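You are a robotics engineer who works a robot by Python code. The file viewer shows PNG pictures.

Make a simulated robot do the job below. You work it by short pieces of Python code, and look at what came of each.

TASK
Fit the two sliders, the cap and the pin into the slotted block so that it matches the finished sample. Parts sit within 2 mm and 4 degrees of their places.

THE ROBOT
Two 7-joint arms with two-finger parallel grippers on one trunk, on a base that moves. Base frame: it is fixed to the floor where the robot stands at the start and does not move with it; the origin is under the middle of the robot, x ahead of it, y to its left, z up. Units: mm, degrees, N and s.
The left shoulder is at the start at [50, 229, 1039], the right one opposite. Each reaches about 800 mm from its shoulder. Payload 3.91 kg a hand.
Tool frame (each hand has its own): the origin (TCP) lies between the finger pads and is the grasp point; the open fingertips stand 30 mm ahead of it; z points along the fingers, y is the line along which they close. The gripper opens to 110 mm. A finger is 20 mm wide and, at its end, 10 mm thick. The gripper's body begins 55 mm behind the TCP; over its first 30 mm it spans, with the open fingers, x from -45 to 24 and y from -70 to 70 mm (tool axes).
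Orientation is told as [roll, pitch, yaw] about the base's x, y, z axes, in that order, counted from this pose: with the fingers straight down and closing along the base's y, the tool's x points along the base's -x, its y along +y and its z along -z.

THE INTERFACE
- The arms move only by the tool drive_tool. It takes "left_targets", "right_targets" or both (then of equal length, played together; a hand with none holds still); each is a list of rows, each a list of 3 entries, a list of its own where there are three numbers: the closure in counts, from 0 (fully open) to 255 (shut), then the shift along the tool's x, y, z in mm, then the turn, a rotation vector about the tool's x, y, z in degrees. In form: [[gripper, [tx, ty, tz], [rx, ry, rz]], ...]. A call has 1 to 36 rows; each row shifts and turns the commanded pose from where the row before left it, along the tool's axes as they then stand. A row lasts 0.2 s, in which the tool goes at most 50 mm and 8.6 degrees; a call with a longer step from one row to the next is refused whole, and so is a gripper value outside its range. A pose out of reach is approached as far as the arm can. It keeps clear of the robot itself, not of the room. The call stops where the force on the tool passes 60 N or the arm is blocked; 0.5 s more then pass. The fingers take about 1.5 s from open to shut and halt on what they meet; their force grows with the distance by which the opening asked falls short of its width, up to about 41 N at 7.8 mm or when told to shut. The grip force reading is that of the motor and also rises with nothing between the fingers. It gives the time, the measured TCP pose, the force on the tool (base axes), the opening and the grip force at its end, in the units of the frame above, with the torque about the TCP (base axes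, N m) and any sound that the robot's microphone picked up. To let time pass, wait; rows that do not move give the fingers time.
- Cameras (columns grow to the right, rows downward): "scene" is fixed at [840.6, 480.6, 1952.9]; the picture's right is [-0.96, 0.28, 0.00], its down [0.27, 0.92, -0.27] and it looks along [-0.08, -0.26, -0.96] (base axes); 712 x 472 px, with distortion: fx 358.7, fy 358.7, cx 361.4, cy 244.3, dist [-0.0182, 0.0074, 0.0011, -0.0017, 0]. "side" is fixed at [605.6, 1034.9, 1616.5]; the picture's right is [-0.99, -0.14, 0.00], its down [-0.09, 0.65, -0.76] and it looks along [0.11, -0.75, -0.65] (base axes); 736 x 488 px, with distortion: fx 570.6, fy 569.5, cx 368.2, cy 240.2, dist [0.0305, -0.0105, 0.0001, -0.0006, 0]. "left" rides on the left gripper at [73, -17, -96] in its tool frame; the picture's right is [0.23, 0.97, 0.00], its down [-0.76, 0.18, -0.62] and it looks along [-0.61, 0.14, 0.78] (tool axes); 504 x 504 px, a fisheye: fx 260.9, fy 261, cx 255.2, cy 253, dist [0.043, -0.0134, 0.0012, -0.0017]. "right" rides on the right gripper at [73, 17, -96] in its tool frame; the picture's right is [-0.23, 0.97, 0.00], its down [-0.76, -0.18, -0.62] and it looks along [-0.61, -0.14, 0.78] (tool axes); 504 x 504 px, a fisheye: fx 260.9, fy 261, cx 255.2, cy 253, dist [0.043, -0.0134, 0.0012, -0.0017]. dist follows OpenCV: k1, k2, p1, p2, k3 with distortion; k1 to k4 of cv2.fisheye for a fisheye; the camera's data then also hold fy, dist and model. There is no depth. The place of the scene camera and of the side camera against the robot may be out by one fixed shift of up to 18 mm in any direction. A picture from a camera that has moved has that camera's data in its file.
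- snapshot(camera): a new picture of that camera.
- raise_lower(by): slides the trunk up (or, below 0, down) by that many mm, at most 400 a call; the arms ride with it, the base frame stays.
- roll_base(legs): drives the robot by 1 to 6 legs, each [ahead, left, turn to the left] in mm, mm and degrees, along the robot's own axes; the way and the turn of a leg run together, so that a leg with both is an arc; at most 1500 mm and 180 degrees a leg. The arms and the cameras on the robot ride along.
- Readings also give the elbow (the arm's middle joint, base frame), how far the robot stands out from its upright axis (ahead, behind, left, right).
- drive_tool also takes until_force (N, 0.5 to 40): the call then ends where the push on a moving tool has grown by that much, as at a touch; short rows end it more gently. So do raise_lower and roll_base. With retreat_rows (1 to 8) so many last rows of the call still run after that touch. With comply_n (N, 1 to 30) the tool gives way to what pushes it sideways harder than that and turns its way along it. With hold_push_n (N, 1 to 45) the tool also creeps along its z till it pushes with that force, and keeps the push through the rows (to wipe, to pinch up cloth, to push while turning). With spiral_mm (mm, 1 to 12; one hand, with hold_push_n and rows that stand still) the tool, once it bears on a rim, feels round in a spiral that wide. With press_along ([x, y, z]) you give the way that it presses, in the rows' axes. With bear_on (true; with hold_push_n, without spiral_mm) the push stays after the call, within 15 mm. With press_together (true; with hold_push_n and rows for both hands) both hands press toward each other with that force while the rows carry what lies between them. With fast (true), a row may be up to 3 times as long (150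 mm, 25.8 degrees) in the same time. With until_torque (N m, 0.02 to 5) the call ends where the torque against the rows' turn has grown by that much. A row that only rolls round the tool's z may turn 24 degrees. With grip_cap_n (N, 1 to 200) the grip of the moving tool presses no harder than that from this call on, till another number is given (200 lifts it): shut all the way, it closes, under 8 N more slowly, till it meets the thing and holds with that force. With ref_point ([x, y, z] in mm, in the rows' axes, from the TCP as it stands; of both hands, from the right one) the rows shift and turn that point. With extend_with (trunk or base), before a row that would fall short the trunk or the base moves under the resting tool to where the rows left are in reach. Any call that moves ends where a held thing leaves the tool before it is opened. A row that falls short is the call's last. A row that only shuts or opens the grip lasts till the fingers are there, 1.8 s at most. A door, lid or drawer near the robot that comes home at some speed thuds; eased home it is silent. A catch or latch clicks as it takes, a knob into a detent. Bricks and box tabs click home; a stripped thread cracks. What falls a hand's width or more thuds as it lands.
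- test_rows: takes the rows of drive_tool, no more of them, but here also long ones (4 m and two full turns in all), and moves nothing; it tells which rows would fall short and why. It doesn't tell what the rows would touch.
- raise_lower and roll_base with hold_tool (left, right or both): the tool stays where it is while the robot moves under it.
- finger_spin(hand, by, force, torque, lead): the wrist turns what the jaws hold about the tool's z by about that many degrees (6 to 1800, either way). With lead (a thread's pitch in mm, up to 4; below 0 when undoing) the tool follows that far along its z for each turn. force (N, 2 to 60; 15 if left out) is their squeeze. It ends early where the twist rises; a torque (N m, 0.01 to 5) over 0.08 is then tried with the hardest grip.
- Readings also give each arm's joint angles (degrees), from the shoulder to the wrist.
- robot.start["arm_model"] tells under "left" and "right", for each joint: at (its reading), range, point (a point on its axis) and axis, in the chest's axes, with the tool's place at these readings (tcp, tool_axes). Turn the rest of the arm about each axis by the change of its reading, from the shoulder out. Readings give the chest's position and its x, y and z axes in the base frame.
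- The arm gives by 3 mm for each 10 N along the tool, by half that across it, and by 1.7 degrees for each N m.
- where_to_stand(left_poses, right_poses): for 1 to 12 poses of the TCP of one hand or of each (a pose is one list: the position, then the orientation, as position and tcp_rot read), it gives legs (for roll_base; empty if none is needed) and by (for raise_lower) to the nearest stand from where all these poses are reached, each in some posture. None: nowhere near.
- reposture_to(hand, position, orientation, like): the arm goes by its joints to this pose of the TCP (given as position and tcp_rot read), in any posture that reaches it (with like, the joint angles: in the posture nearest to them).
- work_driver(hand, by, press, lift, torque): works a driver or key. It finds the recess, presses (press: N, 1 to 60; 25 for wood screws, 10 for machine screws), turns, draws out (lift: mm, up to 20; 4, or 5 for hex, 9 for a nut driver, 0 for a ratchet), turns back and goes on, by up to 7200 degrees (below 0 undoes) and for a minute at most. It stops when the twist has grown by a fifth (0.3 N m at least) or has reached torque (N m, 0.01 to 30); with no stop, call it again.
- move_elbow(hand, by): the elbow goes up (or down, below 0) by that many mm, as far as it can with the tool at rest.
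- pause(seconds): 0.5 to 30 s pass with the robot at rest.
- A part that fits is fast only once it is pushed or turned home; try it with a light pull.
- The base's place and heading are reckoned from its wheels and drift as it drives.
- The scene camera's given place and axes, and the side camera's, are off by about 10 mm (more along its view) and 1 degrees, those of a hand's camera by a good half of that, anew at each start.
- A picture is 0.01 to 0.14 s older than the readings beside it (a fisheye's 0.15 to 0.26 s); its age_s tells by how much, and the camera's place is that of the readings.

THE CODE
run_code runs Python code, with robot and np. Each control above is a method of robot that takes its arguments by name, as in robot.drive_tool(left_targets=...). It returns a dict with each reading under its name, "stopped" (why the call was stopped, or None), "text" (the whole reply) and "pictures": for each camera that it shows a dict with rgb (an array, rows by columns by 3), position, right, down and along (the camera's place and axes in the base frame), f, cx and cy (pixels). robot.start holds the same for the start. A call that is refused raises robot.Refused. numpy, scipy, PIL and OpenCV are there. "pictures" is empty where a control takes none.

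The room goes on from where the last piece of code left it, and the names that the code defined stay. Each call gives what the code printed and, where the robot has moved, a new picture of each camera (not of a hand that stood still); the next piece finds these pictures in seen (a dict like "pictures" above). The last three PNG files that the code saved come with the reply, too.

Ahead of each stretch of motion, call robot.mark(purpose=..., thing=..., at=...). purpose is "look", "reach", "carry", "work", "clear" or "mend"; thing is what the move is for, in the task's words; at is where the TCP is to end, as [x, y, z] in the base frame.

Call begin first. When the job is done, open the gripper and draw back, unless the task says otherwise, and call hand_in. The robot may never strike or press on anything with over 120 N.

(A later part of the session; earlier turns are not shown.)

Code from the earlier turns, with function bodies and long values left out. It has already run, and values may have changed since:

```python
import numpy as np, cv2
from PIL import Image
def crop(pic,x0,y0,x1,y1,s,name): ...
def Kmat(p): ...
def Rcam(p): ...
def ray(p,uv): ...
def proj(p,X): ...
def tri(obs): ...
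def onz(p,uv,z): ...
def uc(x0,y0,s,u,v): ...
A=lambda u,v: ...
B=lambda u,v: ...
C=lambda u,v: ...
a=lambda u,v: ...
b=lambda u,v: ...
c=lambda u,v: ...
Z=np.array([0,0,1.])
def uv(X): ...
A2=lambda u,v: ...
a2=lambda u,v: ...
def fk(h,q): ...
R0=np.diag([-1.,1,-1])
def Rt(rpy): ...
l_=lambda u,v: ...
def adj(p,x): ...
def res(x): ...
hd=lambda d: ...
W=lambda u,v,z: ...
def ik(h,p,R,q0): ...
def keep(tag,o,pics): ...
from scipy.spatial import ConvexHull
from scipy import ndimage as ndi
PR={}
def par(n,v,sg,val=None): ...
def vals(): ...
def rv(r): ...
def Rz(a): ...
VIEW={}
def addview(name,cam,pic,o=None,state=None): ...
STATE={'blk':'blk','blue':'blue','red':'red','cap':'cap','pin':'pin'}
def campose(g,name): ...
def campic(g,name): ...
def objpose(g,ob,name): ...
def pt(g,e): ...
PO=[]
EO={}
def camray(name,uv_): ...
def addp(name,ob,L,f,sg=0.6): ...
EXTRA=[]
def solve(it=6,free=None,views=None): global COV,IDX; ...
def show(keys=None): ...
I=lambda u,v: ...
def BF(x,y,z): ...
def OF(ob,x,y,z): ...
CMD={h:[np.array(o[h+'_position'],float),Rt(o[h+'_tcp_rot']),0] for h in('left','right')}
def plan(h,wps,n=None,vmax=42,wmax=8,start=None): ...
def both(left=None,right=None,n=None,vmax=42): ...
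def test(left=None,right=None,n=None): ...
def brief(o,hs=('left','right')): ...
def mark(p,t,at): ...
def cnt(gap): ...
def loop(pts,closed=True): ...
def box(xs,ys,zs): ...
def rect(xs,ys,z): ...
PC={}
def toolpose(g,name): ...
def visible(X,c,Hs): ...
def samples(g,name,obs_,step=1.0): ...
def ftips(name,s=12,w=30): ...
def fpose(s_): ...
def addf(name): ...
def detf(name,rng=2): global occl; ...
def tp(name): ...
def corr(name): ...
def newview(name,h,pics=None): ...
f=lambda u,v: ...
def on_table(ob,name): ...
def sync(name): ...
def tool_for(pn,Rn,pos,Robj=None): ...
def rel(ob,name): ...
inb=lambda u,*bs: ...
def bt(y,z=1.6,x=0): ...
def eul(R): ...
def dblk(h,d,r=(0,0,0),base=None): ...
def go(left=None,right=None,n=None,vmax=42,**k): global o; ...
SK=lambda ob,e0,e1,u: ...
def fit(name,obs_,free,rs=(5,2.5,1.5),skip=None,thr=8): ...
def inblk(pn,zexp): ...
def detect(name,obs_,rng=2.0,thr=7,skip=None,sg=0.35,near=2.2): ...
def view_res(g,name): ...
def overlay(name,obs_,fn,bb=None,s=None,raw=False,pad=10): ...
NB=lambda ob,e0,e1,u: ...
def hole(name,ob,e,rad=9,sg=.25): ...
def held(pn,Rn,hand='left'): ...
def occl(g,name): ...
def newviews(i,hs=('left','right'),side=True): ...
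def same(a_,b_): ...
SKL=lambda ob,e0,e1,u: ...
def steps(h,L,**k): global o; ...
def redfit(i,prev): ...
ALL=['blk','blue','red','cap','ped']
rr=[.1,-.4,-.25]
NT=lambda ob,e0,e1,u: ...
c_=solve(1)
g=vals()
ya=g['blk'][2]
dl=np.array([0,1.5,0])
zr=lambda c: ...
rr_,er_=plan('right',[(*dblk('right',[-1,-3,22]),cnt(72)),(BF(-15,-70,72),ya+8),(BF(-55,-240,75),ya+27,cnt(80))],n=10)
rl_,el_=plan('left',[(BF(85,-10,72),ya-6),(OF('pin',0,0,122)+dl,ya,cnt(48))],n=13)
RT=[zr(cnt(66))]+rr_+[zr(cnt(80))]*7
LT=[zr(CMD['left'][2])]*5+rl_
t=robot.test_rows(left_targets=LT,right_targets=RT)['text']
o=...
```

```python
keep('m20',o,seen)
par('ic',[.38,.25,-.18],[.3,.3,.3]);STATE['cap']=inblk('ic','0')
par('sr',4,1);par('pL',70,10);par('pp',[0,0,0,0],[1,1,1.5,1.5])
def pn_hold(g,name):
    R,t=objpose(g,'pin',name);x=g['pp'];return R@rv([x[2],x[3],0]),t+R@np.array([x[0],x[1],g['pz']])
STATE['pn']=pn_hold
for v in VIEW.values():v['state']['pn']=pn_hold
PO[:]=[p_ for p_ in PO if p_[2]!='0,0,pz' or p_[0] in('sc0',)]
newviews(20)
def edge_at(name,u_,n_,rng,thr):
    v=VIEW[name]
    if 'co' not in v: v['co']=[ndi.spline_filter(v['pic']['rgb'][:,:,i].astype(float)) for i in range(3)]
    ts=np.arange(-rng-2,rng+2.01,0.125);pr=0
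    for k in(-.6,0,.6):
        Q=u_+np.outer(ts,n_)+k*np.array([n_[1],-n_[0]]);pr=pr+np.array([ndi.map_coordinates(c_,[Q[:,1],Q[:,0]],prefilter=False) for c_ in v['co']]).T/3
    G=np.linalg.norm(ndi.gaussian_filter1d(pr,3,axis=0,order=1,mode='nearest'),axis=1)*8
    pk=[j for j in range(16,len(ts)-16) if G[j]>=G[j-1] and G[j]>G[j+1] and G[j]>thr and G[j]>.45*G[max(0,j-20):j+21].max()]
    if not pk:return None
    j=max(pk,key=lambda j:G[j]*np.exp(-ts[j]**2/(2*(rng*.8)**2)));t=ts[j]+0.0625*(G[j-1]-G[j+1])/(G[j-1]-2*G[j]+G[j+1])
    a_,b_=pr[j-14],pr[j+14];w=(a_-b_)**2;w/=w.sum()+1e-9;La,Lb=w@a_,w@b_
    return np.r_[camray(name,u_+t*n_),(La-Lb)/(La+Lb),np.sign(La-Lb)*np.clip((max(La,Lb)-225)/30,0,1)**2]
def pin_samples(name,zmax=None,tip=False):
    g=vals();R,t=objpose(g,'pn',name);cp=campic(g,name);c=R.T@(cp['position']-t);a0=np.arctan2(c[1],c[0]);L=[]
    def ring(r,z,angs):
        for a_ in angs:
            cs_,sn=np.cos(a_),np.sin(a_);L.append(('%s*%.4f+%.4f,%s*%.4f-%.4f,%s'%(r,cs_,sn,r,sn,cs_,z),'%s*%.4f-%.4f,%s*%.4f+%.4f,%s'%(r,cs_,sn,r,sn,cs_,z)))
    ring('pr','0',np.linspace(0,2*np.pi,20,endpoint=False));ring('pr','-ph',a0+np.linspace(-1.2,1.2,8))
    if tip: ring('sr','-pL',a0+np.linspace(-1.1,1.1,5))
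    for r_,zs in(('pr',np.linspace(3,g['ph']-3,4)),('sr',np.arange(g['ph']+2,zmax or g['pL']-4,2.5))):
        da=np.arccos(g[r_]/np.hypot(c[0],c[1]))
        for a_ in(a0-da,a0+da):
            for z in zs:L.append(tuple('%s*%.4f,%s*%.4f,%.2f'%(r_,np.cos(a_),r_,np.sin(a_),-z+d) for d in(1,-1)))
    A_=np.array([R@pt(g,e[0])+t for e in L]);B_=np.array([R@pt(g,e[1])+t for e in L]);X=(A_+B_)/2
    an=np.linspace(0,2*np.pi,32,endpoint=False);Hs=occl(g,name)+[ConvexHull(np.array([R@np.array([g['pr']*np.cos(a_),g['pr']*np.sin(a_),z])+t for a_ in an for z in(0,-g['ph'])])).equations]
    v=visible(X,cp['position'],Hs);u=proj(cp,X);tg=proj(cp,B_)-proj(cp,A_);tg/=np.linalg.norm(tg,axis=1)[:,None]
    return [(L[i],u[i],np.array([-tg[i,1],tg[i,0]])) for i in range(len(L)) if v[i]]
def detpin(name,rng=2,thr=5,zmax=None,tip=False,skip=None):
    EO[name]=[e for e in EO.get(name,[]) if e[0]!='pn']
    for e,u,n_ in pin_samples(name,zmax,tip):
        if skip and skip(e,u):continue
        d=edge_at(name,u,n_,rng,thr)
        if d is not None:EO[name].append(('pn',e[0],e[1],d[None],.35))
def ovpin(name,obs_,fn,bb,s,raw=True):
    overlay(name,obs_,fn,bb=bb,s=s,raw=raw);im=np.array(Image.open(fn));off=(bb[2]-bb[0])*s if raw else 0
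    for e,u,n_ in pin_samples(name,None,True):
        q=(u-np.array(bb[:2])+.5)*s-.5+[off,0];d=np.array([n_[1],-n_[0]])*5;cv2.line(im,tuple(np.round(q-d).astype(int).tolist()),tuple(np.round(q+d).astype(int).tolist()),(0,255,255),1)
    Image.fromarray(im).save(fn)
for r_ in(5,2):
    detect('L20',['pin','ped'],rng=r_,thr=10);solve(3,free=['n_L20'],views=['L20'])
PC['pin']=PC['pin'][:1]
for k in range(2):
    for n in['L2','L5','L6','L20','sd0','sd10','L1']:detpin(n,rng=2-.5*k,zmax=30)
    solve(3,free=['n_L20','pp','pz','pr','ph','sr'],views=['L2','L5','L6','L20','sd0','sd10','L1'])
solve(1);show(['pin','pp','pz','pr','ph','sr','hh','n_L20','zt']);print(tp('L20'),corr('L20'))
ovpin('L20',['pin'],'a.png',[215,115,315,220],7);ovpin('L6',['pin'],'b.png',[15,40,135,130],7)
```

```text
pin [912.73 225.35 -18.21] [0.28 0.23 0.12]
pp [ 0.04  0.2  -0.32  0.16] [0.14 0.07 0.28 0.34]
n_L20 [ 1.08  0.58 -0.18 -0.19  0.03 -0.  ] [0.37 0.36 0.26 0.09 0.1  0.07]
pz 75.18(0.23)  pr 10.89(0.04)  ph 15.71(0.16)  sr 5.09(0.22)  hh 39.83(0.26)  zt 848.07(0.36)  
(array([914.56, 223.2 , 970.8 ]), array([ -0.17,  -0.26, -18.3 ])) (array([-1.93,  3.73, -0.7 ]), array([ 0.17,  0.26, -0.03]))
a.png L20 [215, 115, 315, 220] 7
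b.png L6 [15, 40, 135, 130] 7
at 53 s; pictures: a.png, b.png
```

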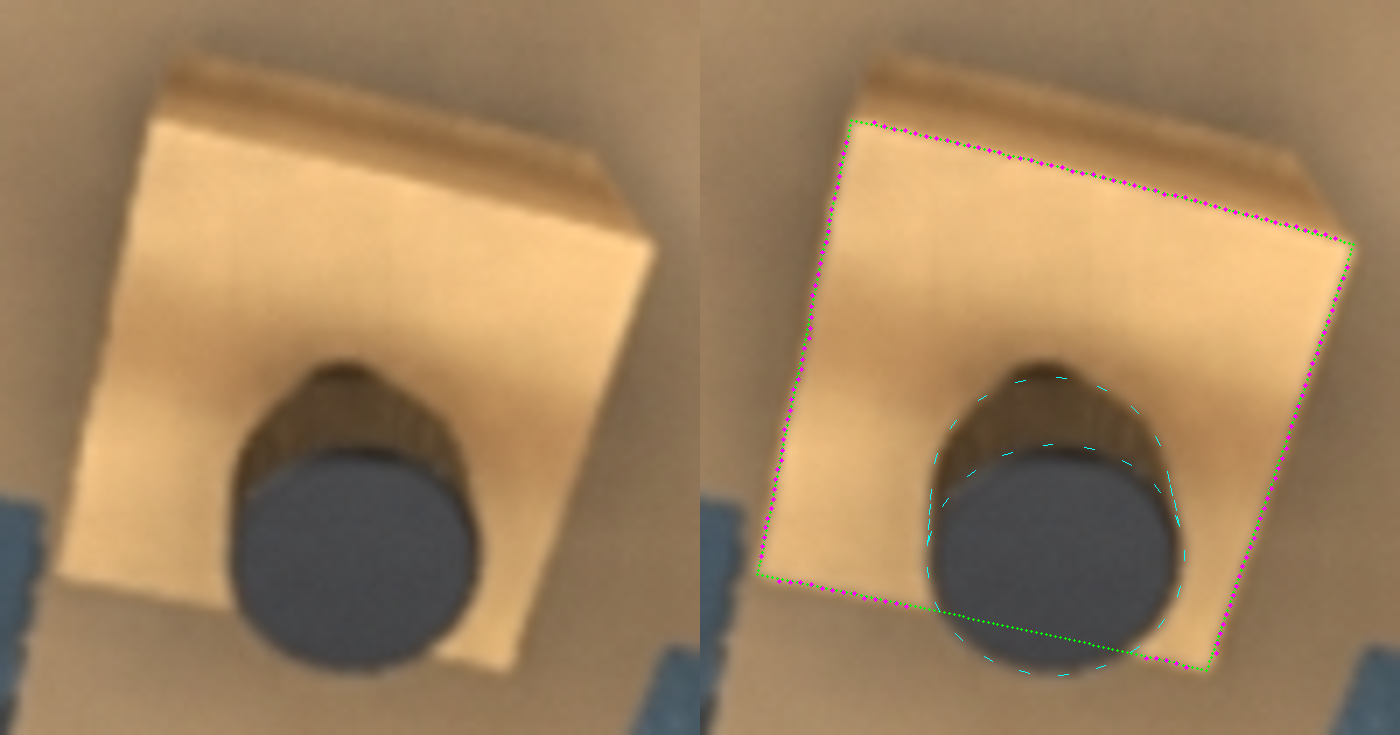

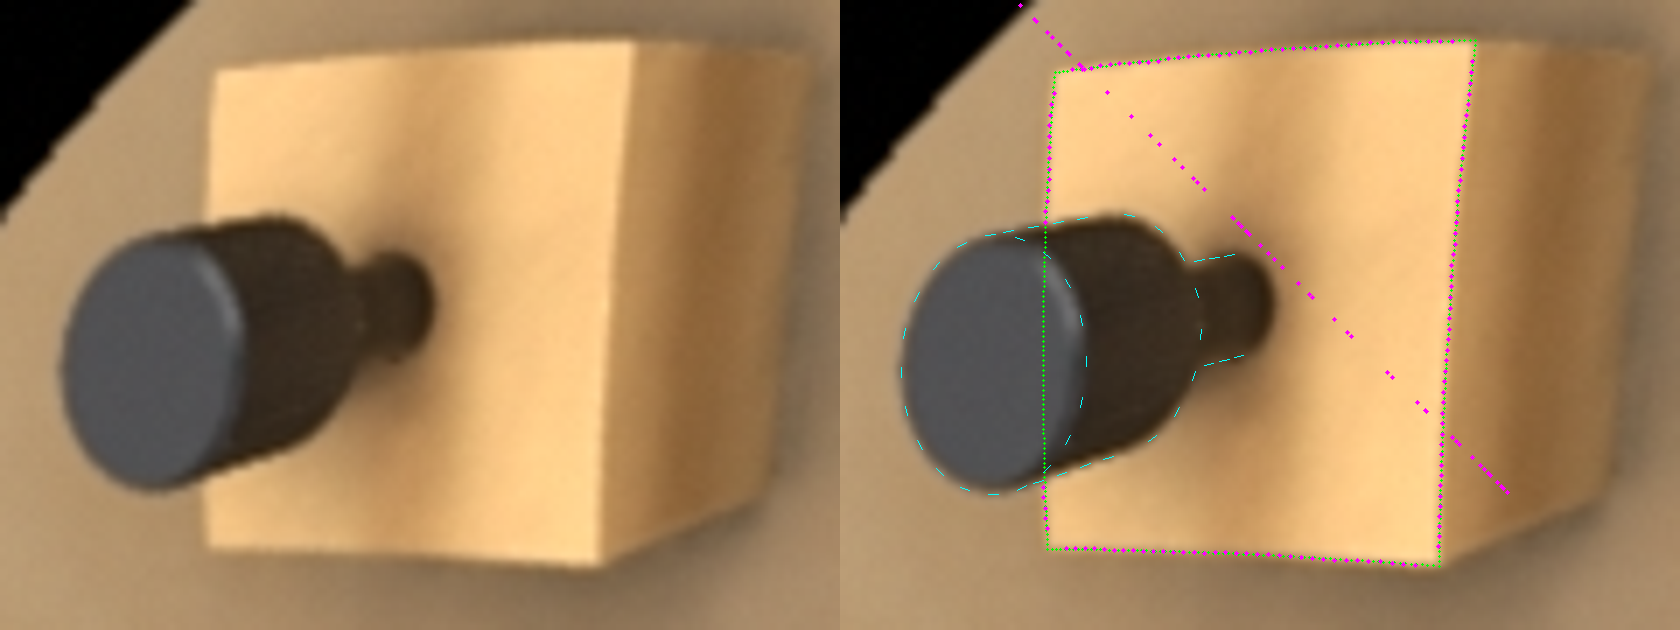

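```python
g=vals();dl,el=corr('L20')
tl=OF('pin',0.04,0.2,92.7)+dl
mark('reach','pin',tl)
kw,end=both([(tl,np.array([0,0,ya])+el*.7,cnt(32))],n=4)
kw['left_targets']+=[zr(255)];CMD['left']=[end['left'][0],end['left'][1],255]
o=robot.drive_tool(**kw);print(tl);brief(o,['left'])
```

```text
[910.91 229.26 940.07]
t 55.2 stopped None chest z 1038.9
left [912.0, 226.4, 941.3] [0.0, 0.0, -18.4] F [-0.2, -0.3, 0.9] T [-0.05, -0.02, 0.0] gap 20.7 41.5 [99.5, 11.1, -88.3, 61.3, -83.4, 97.4, -129.7]
left joints allow a turn about the tool's z of: [40.0, -300.0]
at 55 s; pictures: scene, left, side
```

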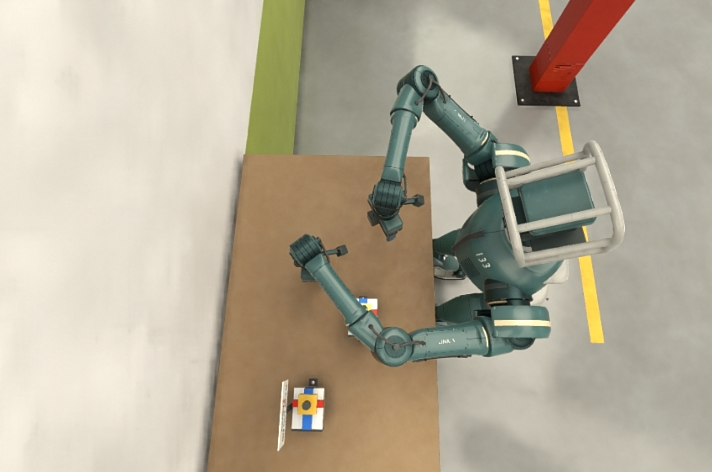

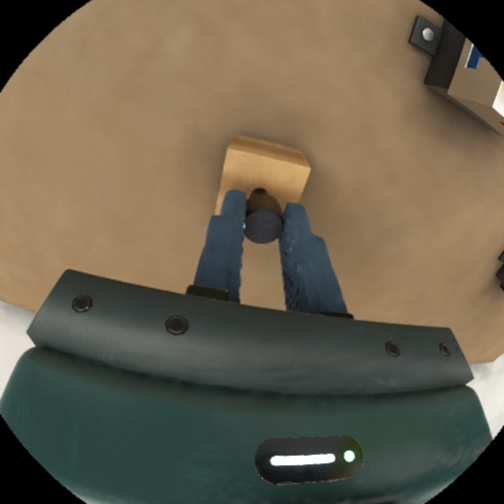

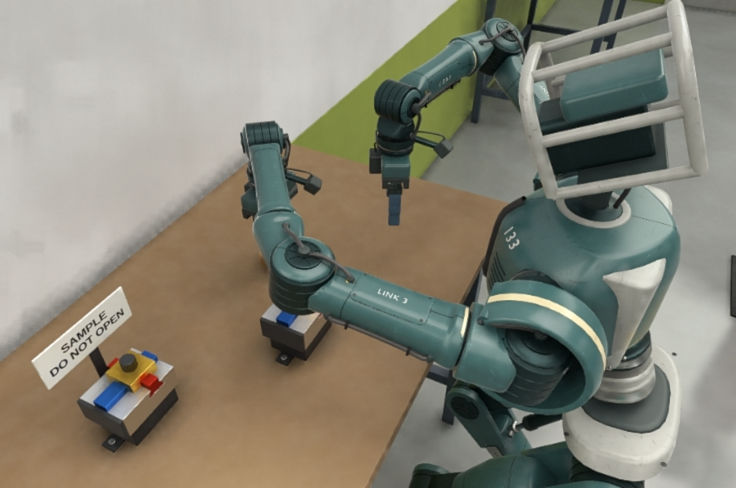

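```python
keep('m21',o,seen)
par('hp',[0,0,17.5,0,0,0],[2,.4,2,.5,.6,1e-3]);STATE['pn']=held('hp',R0,'left');newviews(21,hs=('left',),side=False)
p0=CMD['left'][0];e0=eul(CMD['left'][1]);dl=np.array([-.5,1.8,0])
wl=[(p0+25*Z,e0),(p0+55*Z,e0),(BF(95,-86,112),e0),(BF(.4,.2,119)+dl,e0)]
rows,_=plan('left',wl,n=16);print(np.cumsum([r[1] for r in rows],0).round(1))
mark('carry','pin',BF(0,0,53.5))
go(wl,n=16)
```

```text
[[   0.     0.    -9.5]
 [   0.1    0.   -21.6]
 [   0.1    0.1  -36.6]
 [   0.2    0.1  -52.8]
 [   3.3    3.   -67.2]
 [  13.8   12.8  -82. ]
 [  28.5   26.5  -94. ]
 [  43.    39.8  -99.8]
 [  56.1   52.  -101.7]
 [  69.6   64.4 -103.3]
 [  83.1   76.8 -104.4]
 [  96.3   88.8 -105.3]
 [ 108.8  100.3 -105.8]
 [ 120.2  110.7 -106.1]
 [ 130.   119.7 -106.2]
 [ 137.9  126.9 -106.2]]
aim left [ 820.19  392.81 1046.96] cmd [ 820.19  392.81 1046.96]
 in block axes: pos [ -0.41  -0.82 119.74] F [ 0.57 -0.13 -0.9 ] T [-0.04  0.01 -0.01]
t 58.8 stopped None chest z 1039.1
left [819.6, 390.3, 1047.7] [0.1, 0.0, -18.4] F [0.5, -0.3, -0.9] T [-0.04, 0.02, -0.01] gap 20.7 40.8 [117.3, 42.1, -88.5, 100.1, -66.0, 105.4, -118.8]
left joints allow a turn about the tool's z of: [50.0, -310.0]
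at 59 s; pictures: scene, left, side
```

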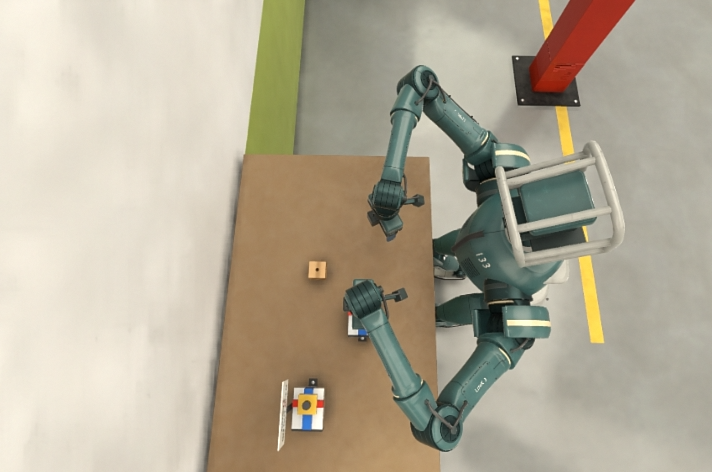

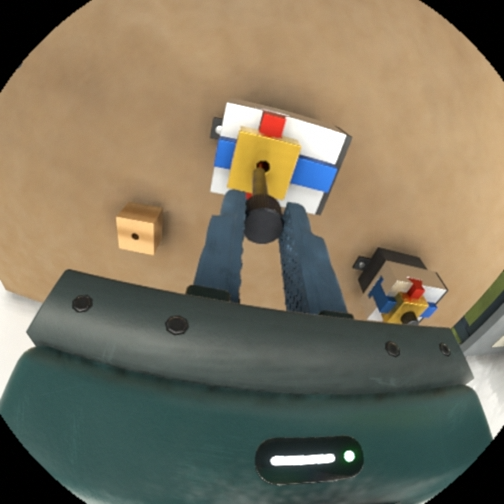

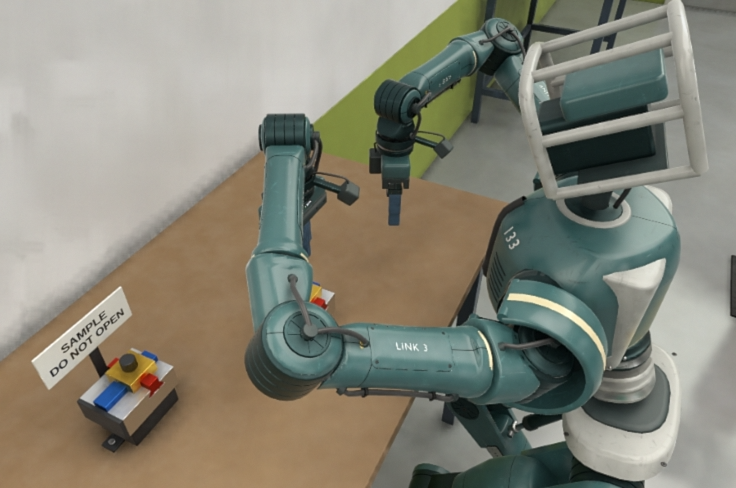

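```python
keep('m22',o,seen)
par('hp2',PR['hp'][0],[10,10,10,10,10,1e-3]);STATE['pn']=held('hp2',R0,'left');EXTRA.append(lambda g:(g['hp2']-g['hp'])/np.array([.1,.1,.1,.2,.3,.1]))
newviews(22,side=False);same('R22','R20')
def overlay(name,obs_,fn,bb=None,s=None,raw=False,pad=10):
    g=vals();Sm=samples(g,name,obs_,0.7);al=np.concatenate([x[3] for x in Sm])
    if bb is None: bb=[int(al[:,0].min()-pad),int(al[:,1].min()-pad),int(al[:,0].max()+pad),int(al[:,1].max()+pad)]
    s=s or max(2,int((800 if raw else 1100)/max(bb[2]-bb[0],bb[3]-bb[1])))
    im0=np.array(Image.fromarray(VIEW[name]['pic']['rgb']).crop(bb).resize(((bb[2]-bb[0])*s,(bb[3]-bb[1])*s),Image.BICUBIC));im=im0.copy()
    T=lambda u:tuple(int(round(x)) for x in((u-np.array(bb[:2])+.5)*s-.5))
    for u in al: cv2.circle(im,T(u),1,(0,255,0),-1)
    for ob,e0,e1,d,sg in EO.get(name,[]):
        for u in proj(VIEW[name]['pic'],VIEW[name]['pic']['position']+d[:,:3]@VIEW[name]['R'].T).reshape(-1,2): cv2.circle(im,T(u),2,(255,0,255),-1)
    Image.fromarray(np.hstack([im0,im]) if raw else im).save(fn);print(fn,name,bb,s)
SP=lambda ob,e0,e1,u:inb(u,[240,184,286,246])
for r_ in(5,2.5,1.5):
    detect('L21',['pin','ped'],rng=r_,thr=10,skip=SP);detect('L22',ALL+['pin'],rng=r_,thr=10,skip=SP,near=2.2 if r_<3 else 3);solve(3,free=['n_L21','n_L22','ic'],views=['L21','L22'])
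for k in range(2):
    detpin('L21',rng=2.5-k,zmax=17);detpin('L22',rng=2.5-k,zmax=55);solve(3,free=['hp','hp2','sr'],views=['L21','L22'])
for n in['L2','L5','L6','L20','sd0','sd10','L1']:EO[n]=[e for e in EO[n] if not e[1].startswith('sr')]
solve(1);show(['hp','hp2','ic','ir','sr','pr','ph']);r=rel('pn','L22');print(tp('L22'),corr('L22'))
ovpin('L22',ALL,'a.png',[220,120,310,250],9);ovpin('R22',ALL,'b.png',[420,215,504,320],8)
```

```text
hp [-1.41  0.16 18.54  0.82 -0.13  0.  ] [0.31 0.17 0.53 0.23 0.34 0.  ]
hp2 [-1.44  0.26 18.52  0.89 -0.21  0.  ] [0.31 0.17 0.53 0.17 0.37 0.  ]
ic [ 0.21  0.27 -0.3 ] [0.08 0.09 0.17]
ir [0.78 0.16 0.1 ] [0.06 0.06 0.09]
sr 4.79(0.07)  pr 10.89(0.04)  ph 15.70(0.15)  
pn in block [  2.52  -1.08 101.9   -0.96  -0.46  -0.12] +- [0.29 0.2  0.48 0.18 0.38 0.06]
(array([ 820.72,  389.39, 1048.37]), array([ -0.08,  -0.25, -18.45])) (array([-0.53,  3.42, -1.41]), array([0.2 , 0.43, 0.1 ]))
a.png L22 [220, 120, 310, 250] 9
b.png R22 [420, 215, 504, 320] 8
at 59 s; pictures: a.png, b.png
```

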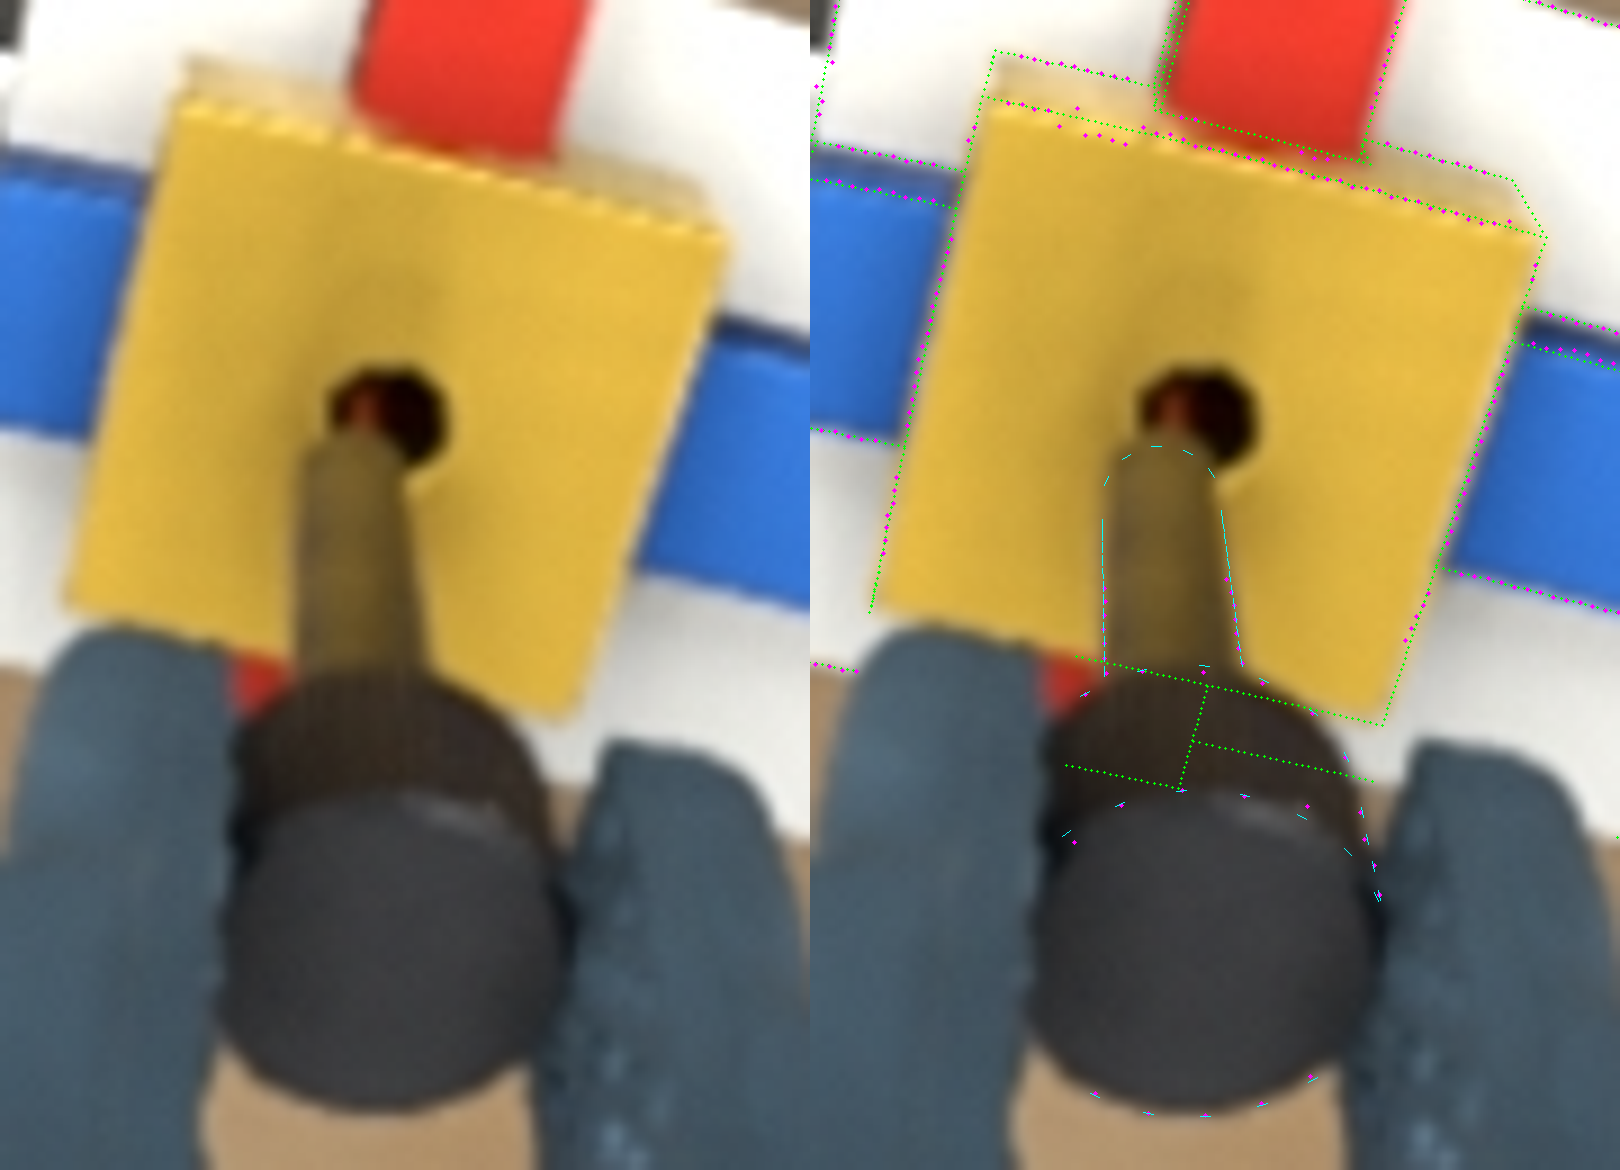

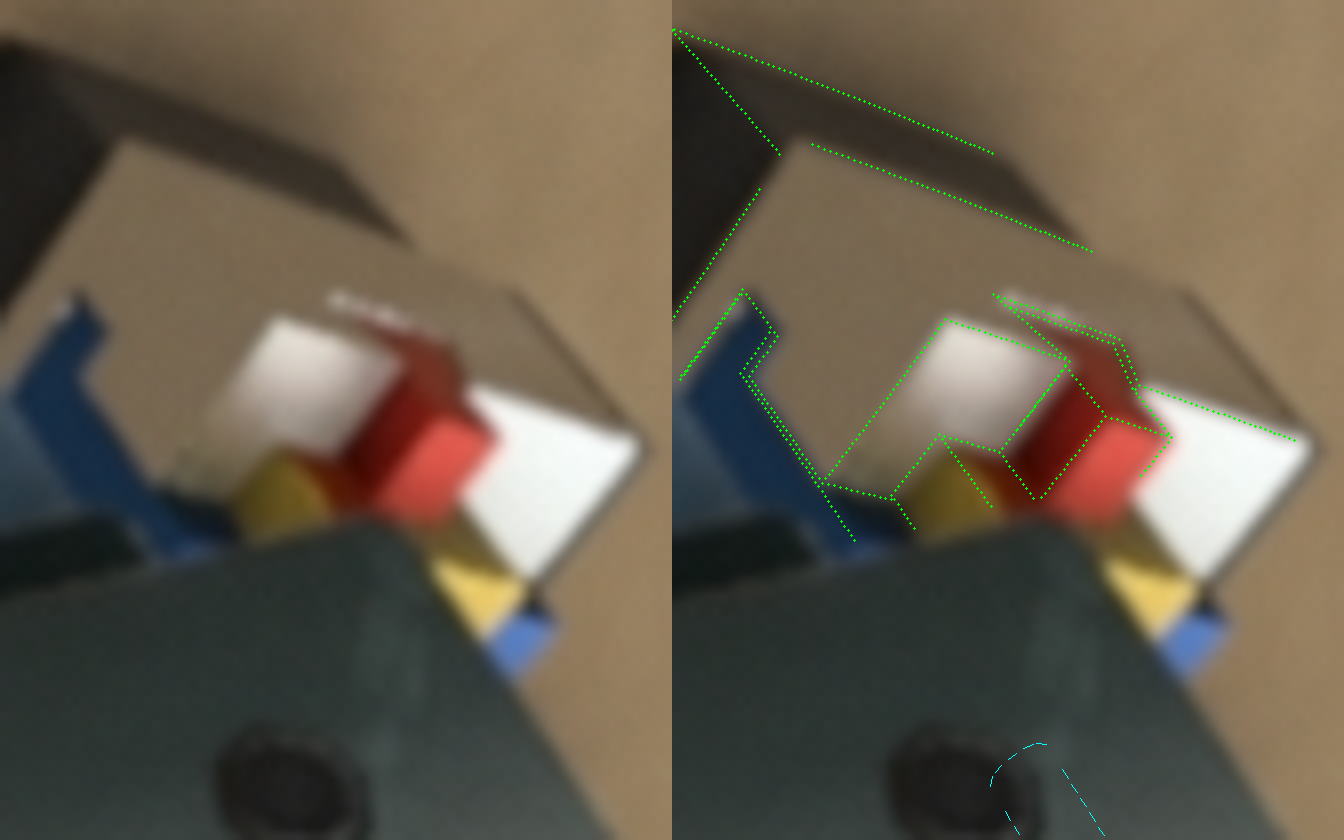

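```python
def inholder(g):
    Rh,th_=objpose(g,'pin','L21');R,t=objpose(g,'pn','L21');return np.concatenate([(Rh.T@(t+R@np.array([0,0,z])-th_))[:2]/.45 for z in(-36,-68)])
print(inholder(vals())*.45);EXTRA.append(inholder)
for k in range(3):
    detpin('L21',rng=1.5,zmax=17);detpin('L22',rng=2,zmax=66,thr=6);solve(3,free=['hp','hp2','sr'],views=['L21','L22'])
solve(1);show(['hp','hp2','ic','ir','sr','pr','ph']);r=rel('pn','L22');print(inholder(vals())*.45,'tip',r[:3]+rv(r[3:])@np.array([0,0,-72]))
print('top in holder',objpose(vals(),'pn','L21')[1]-objpose(vals(),'pn','L20')[1])
ovpin('L22',['cap'],'a.png',[240,150,285,205],18);ovpin('L21',['pin'],'b.png',[215,130,315,250],8)
```

```text
[0.46 0.57 0.57 0.05]
hp [-1.24  0.07 18.24  0.84  0.04  0.  ] [0.29 0.17 0.49 0.2  0.27 0.  ]
hp2 [-1.27  0.16 18.22  0.87 -0.08 -0.  ] [0.3  0.17 0.49 0.14 0.33 0.  ]
ic [ 0.21  0.26 -0.3 ] [0.08 0.09 0.17]
ir [0.77 0.16 0.1 ] [0.06 0.06 0.09]
sr 4.72(0.05)  pr 10.89(0.04)  ph 15.64(0.14)  
pn in block [  2.34  -1.18 102.21  -0.95  -0.33  -0.11] +- [0.27 0.19 0.43 0.16 0.33 0.06]
[ 0.14  0.45  0.15 -0.08] tip [ 2.76 -2.37 30.22]
top in holder [ 0.39  0.76 -0.31]
a.png L22 [240, 150, 285, 205] 18
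b.png L21 [215, 130, 315, 250] 8
at 59 s; pictures: a.png, b.png
```

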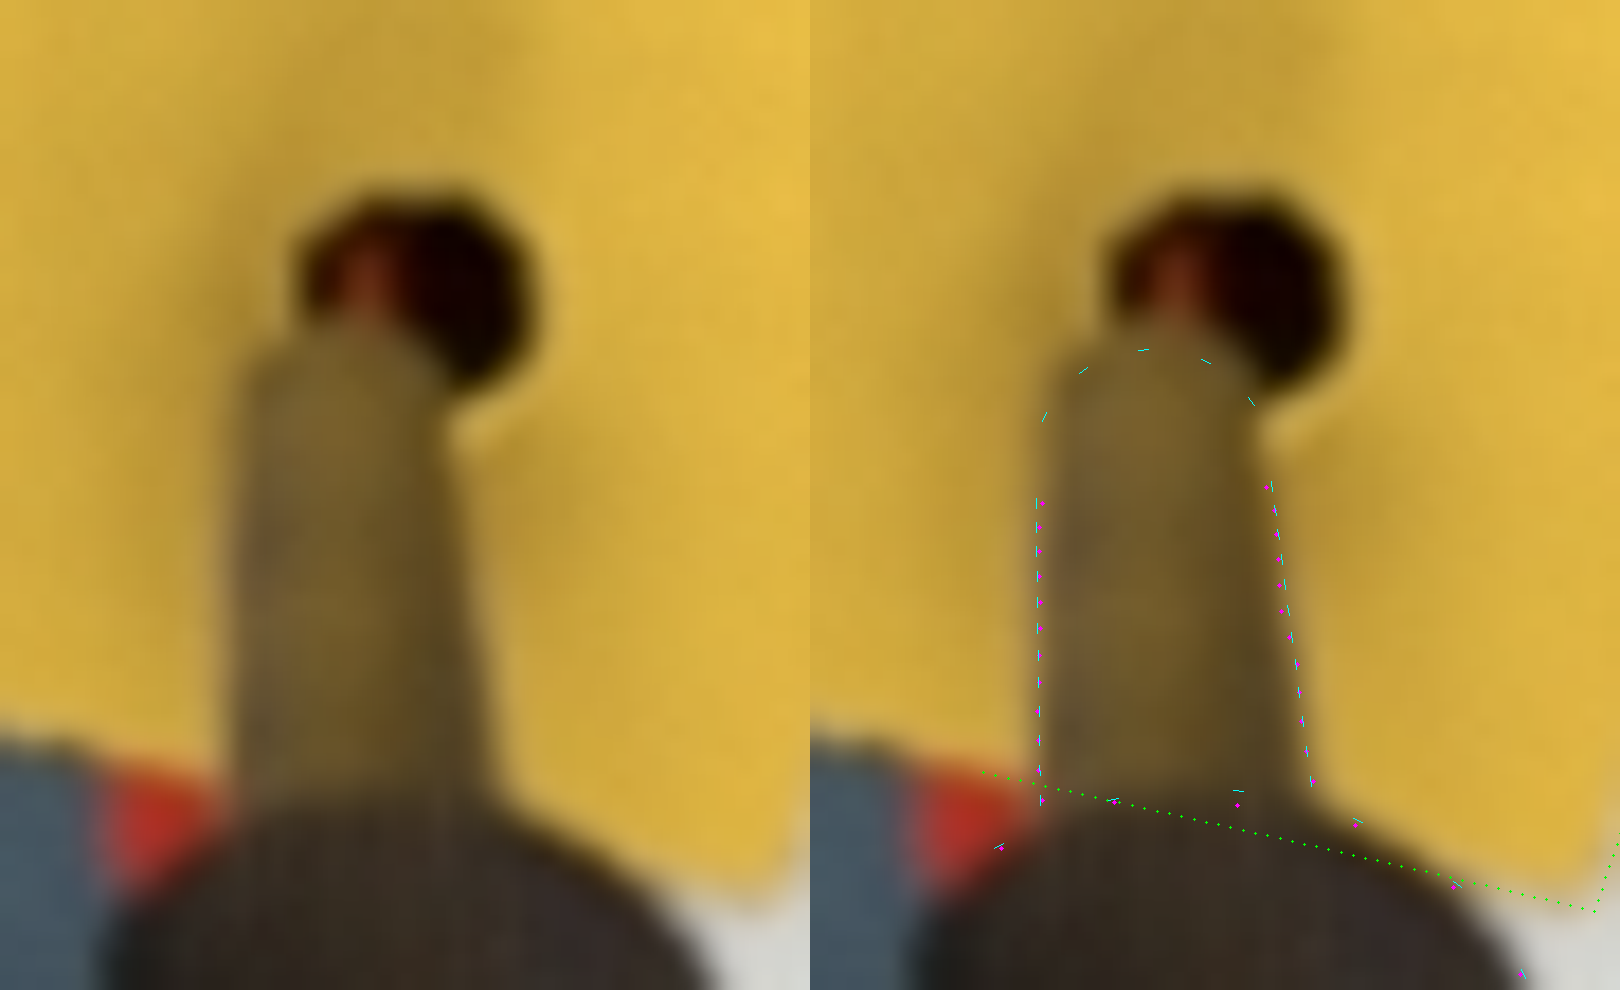

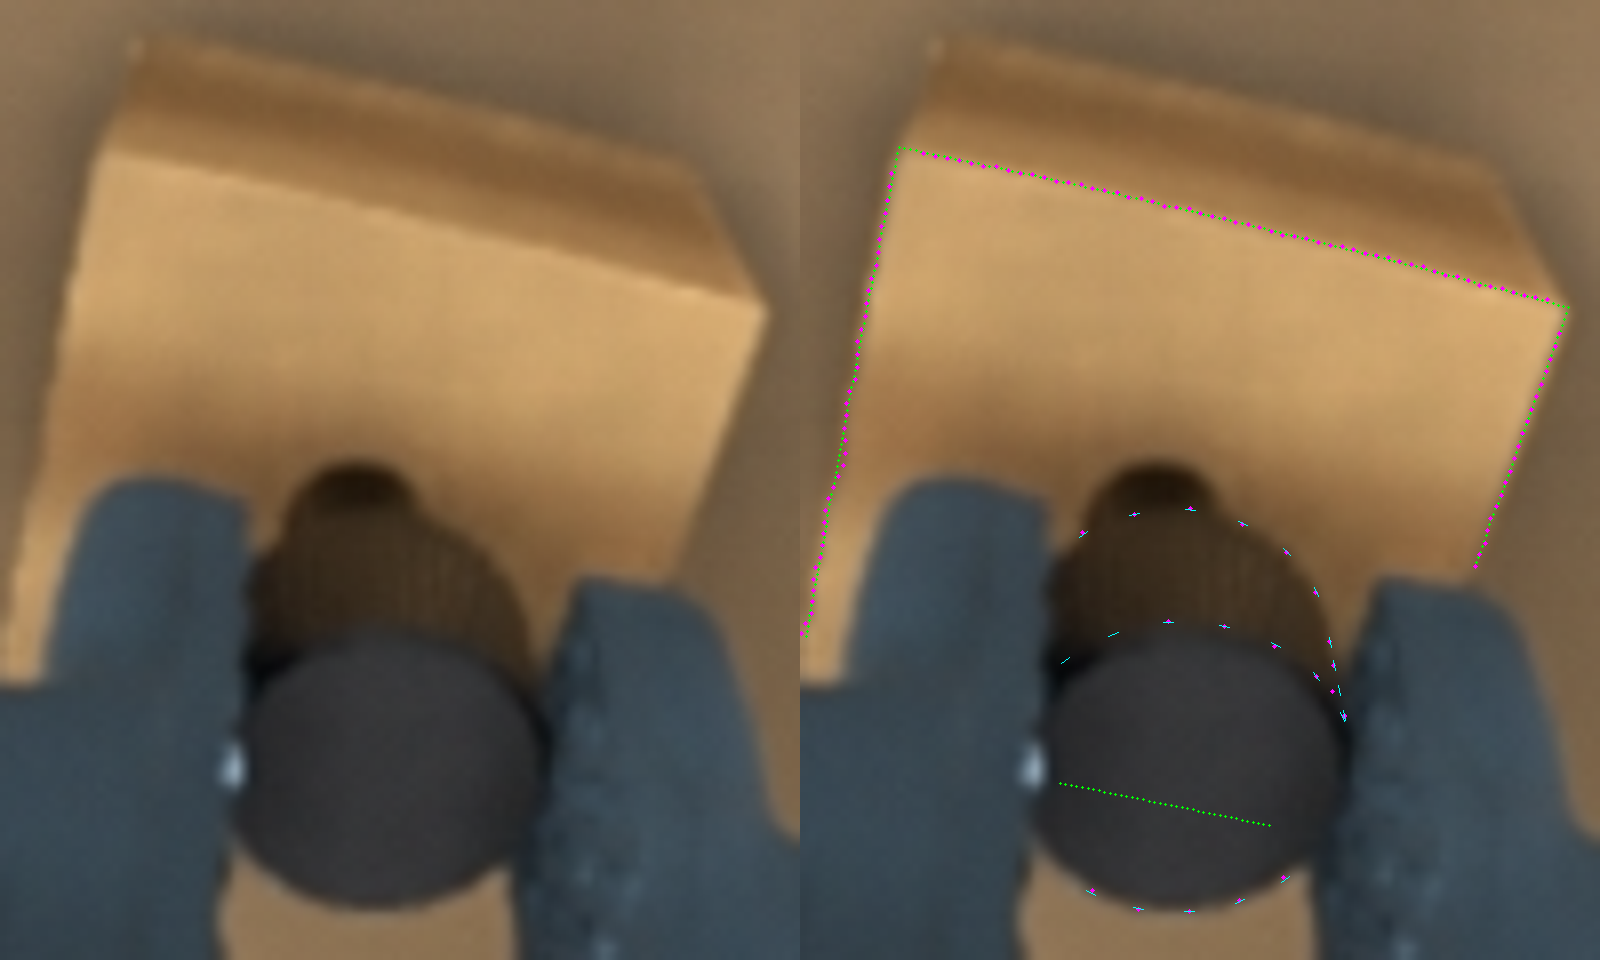

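```python
tip=r[:3]+rv(r[3:])@np.array([0,0,-74]);rr=np.array([.9,.3,0]);arm=np.array([1.3,-1,-92.])
d=np.array([.45,.2,0])-np.r_[tip[:2],0]-(rv(rr)@arm-arm);print(d)
mark('work','pin',BF(0,0,54))
go([dblk('left',[d[0],d[1],-3.5],rr),dblk('left',[d[0],d[1],-14],rr)],n=8,until_force=3)
```

```text
[-1.84  1.16  0.01]
aim left [ 818.81  394.49 1032.96] cmd [ 818.81  394.49 1039.2 ]
 in block axes: pos [ -0.63   0.36 111.26] F [ 0.92 -0.86 -1.2 ] T [-0.03 -0.02  0.02]
t 60.7 stopped stopped in row 7 (left hand): the force on the tool changed by as much as was asked; the commanded pose now lies on the row's line, as far along as the tool got chest z 1039.0
left [819.7, 391.5, 1039.2] [0.6, 0.5, -18.5] F [0.6, -1.1, -1.2] T [-0.03, -0.01, 0.02] gap 20.7 41.2 [116.3, 42.4, -89.0, 101.0, -66.7, 105.2, -118.6]
left joints allow a turn about the tool's z of: [50.0, -310.0]
stopped in row 7 (left hand): the force on the tool changed by as much as was asked; the commanded pose now lies on the row's line, as far along as the tool got
at 61 s; pictures: scene, left, side
```

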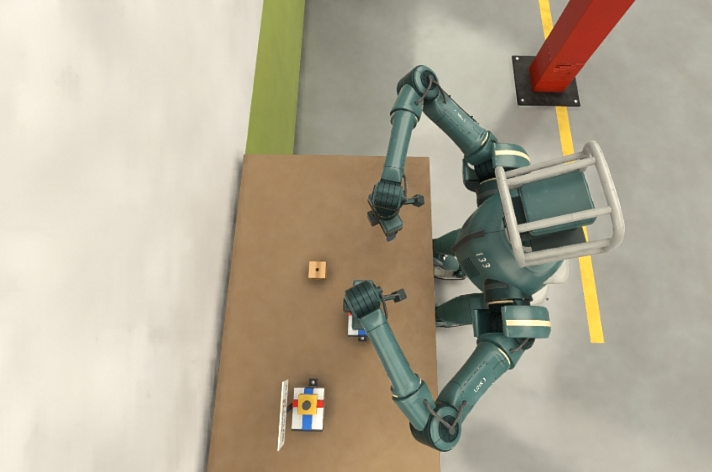

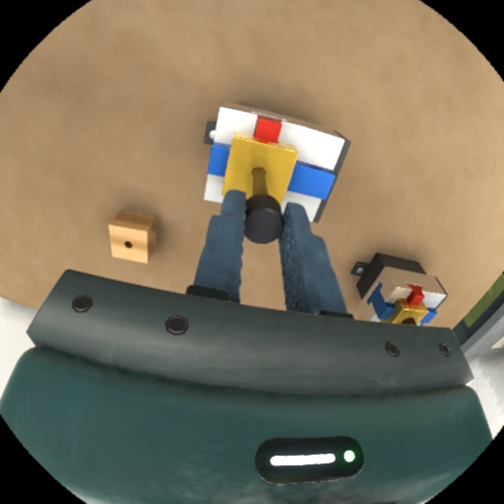

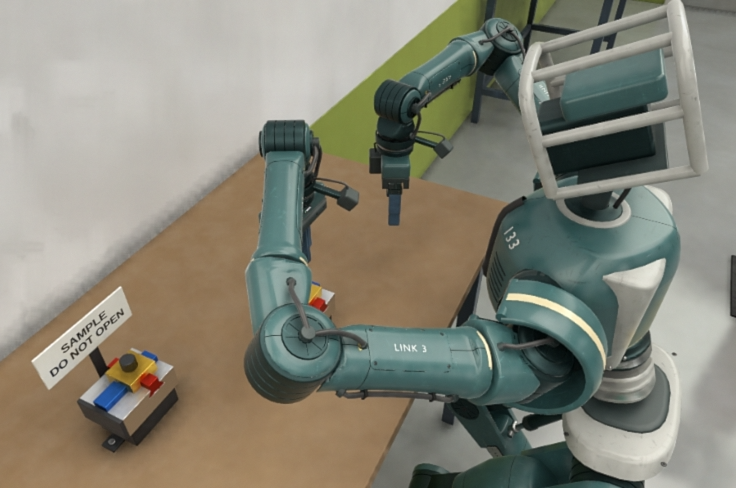

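```python
keep('m23',o,seen)
def pinfit(i,prev,pic_prev,zmax):
    pn='hp%s'%i;par(pn,PR[prev][0],[10,10,10,10,10,1e-3]);STATE['pn']=held(pn,R0,'left');EXTRA.append(lambda g:(g[pn]-g[prev])/np.array([.1,.1,.1,.15,.2,.1]))
    ic='ic%s'%i;par(ic,PR[pic_prev][0],[.25,.25,.3]);STATE['cap']=inblk(ic,'0')
    newviews(i,hs=('left',),side=False);L='L%s'%i
    for r_ in(5,2.5,1.5):
        detect(L,ALL+['pin'],rng=r_,thr=10,skip=lambda *a:SP(*a) or NT(*a),near=2.2 if r_<3 else 3);solve(3,free=['n_'+L,ic],views=[L])
    for k in range(2):
        detpin(L,rng=1.5,zmax=zmax,thr=6);solve(2,free=[pn],views=[L])
    solve(1);show([prev,pn,pic_prev,ic,'ir','ib2']);r=rel('pn',L);print('tip',r[:3]+rv(r[3:])@np.array([0,0,-74]));print(tp(L),corr(L));return r
r=pinfit(23,'hp2','ic',66)
def ringov(name,fn,bb,s):
    ovpin(name,['cap'],fn,bb,s);im=np.array(Image.open(fn));g=vals();R,t=objpose(g,'cap',name)
    for a_ in np.linspace(0,6.28,40):
        u=proj(campic(g,name),t+np.array([5.2*np.cos(a_),5.2*np.sin(a_),g['cH']]));q=(u-np.array(bb[:2])+.5)*s-.5+[(bb[2]-bb[0])*s,0];cv2.circle(im,tuple(np.round(q).astype(int).tolist()),2,(255,0,0),-1)
    Image.fromarray(im).save(fn)
PR['pL'][0][:]=PR['pL'][1][:]=74
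ringov('L23','a.png',[240,152,280,200],18);ringov('L22','b.png',[240,152,280,200],18)
```

```text
hp2 [-1.3   0.2  18.32  0.9  -0.12 -0.  ] [0.28 0.16 0.46 0.13 0.3  0.  ]
hp23 [-1.29  0.2  18.33  0.94 -0.19 -0.  ] [0.28 0.16 0.47 0.13 0.32 0.  ]
ic [ 0.24  0.26 -0.3 ] [0.07 0.09 0.17]
ic23 [ 0.1   0.4  -0.05] [0.07 0.09 0.17]
ir [0.77 0.16 0.09] [0.06 0.06 0.09]
ib2 [ 0.17 -0.11 -0.01] [0.04 0.06 0.04]

pn in block [ 0.58  1.   91.65 -0.26  0.33 -0.06] +- [0.24 0.18 0.4  0.15 0.32 0.06]
tip [ 0.15  0.66 17.65]
(array([ 819.85,  391.69, 1037.94]), array([  0.68,   0.52, -18.38])) (array([-1.04,  2.8 ,  1.26]), array([ 0.33, -0.04,  0.04]))
a.png L23 [240, 152, 280, 200] 18
b.png L22 [240, 152, 280, 200] 18
at 61 s; pictures: a.png, b.png
```

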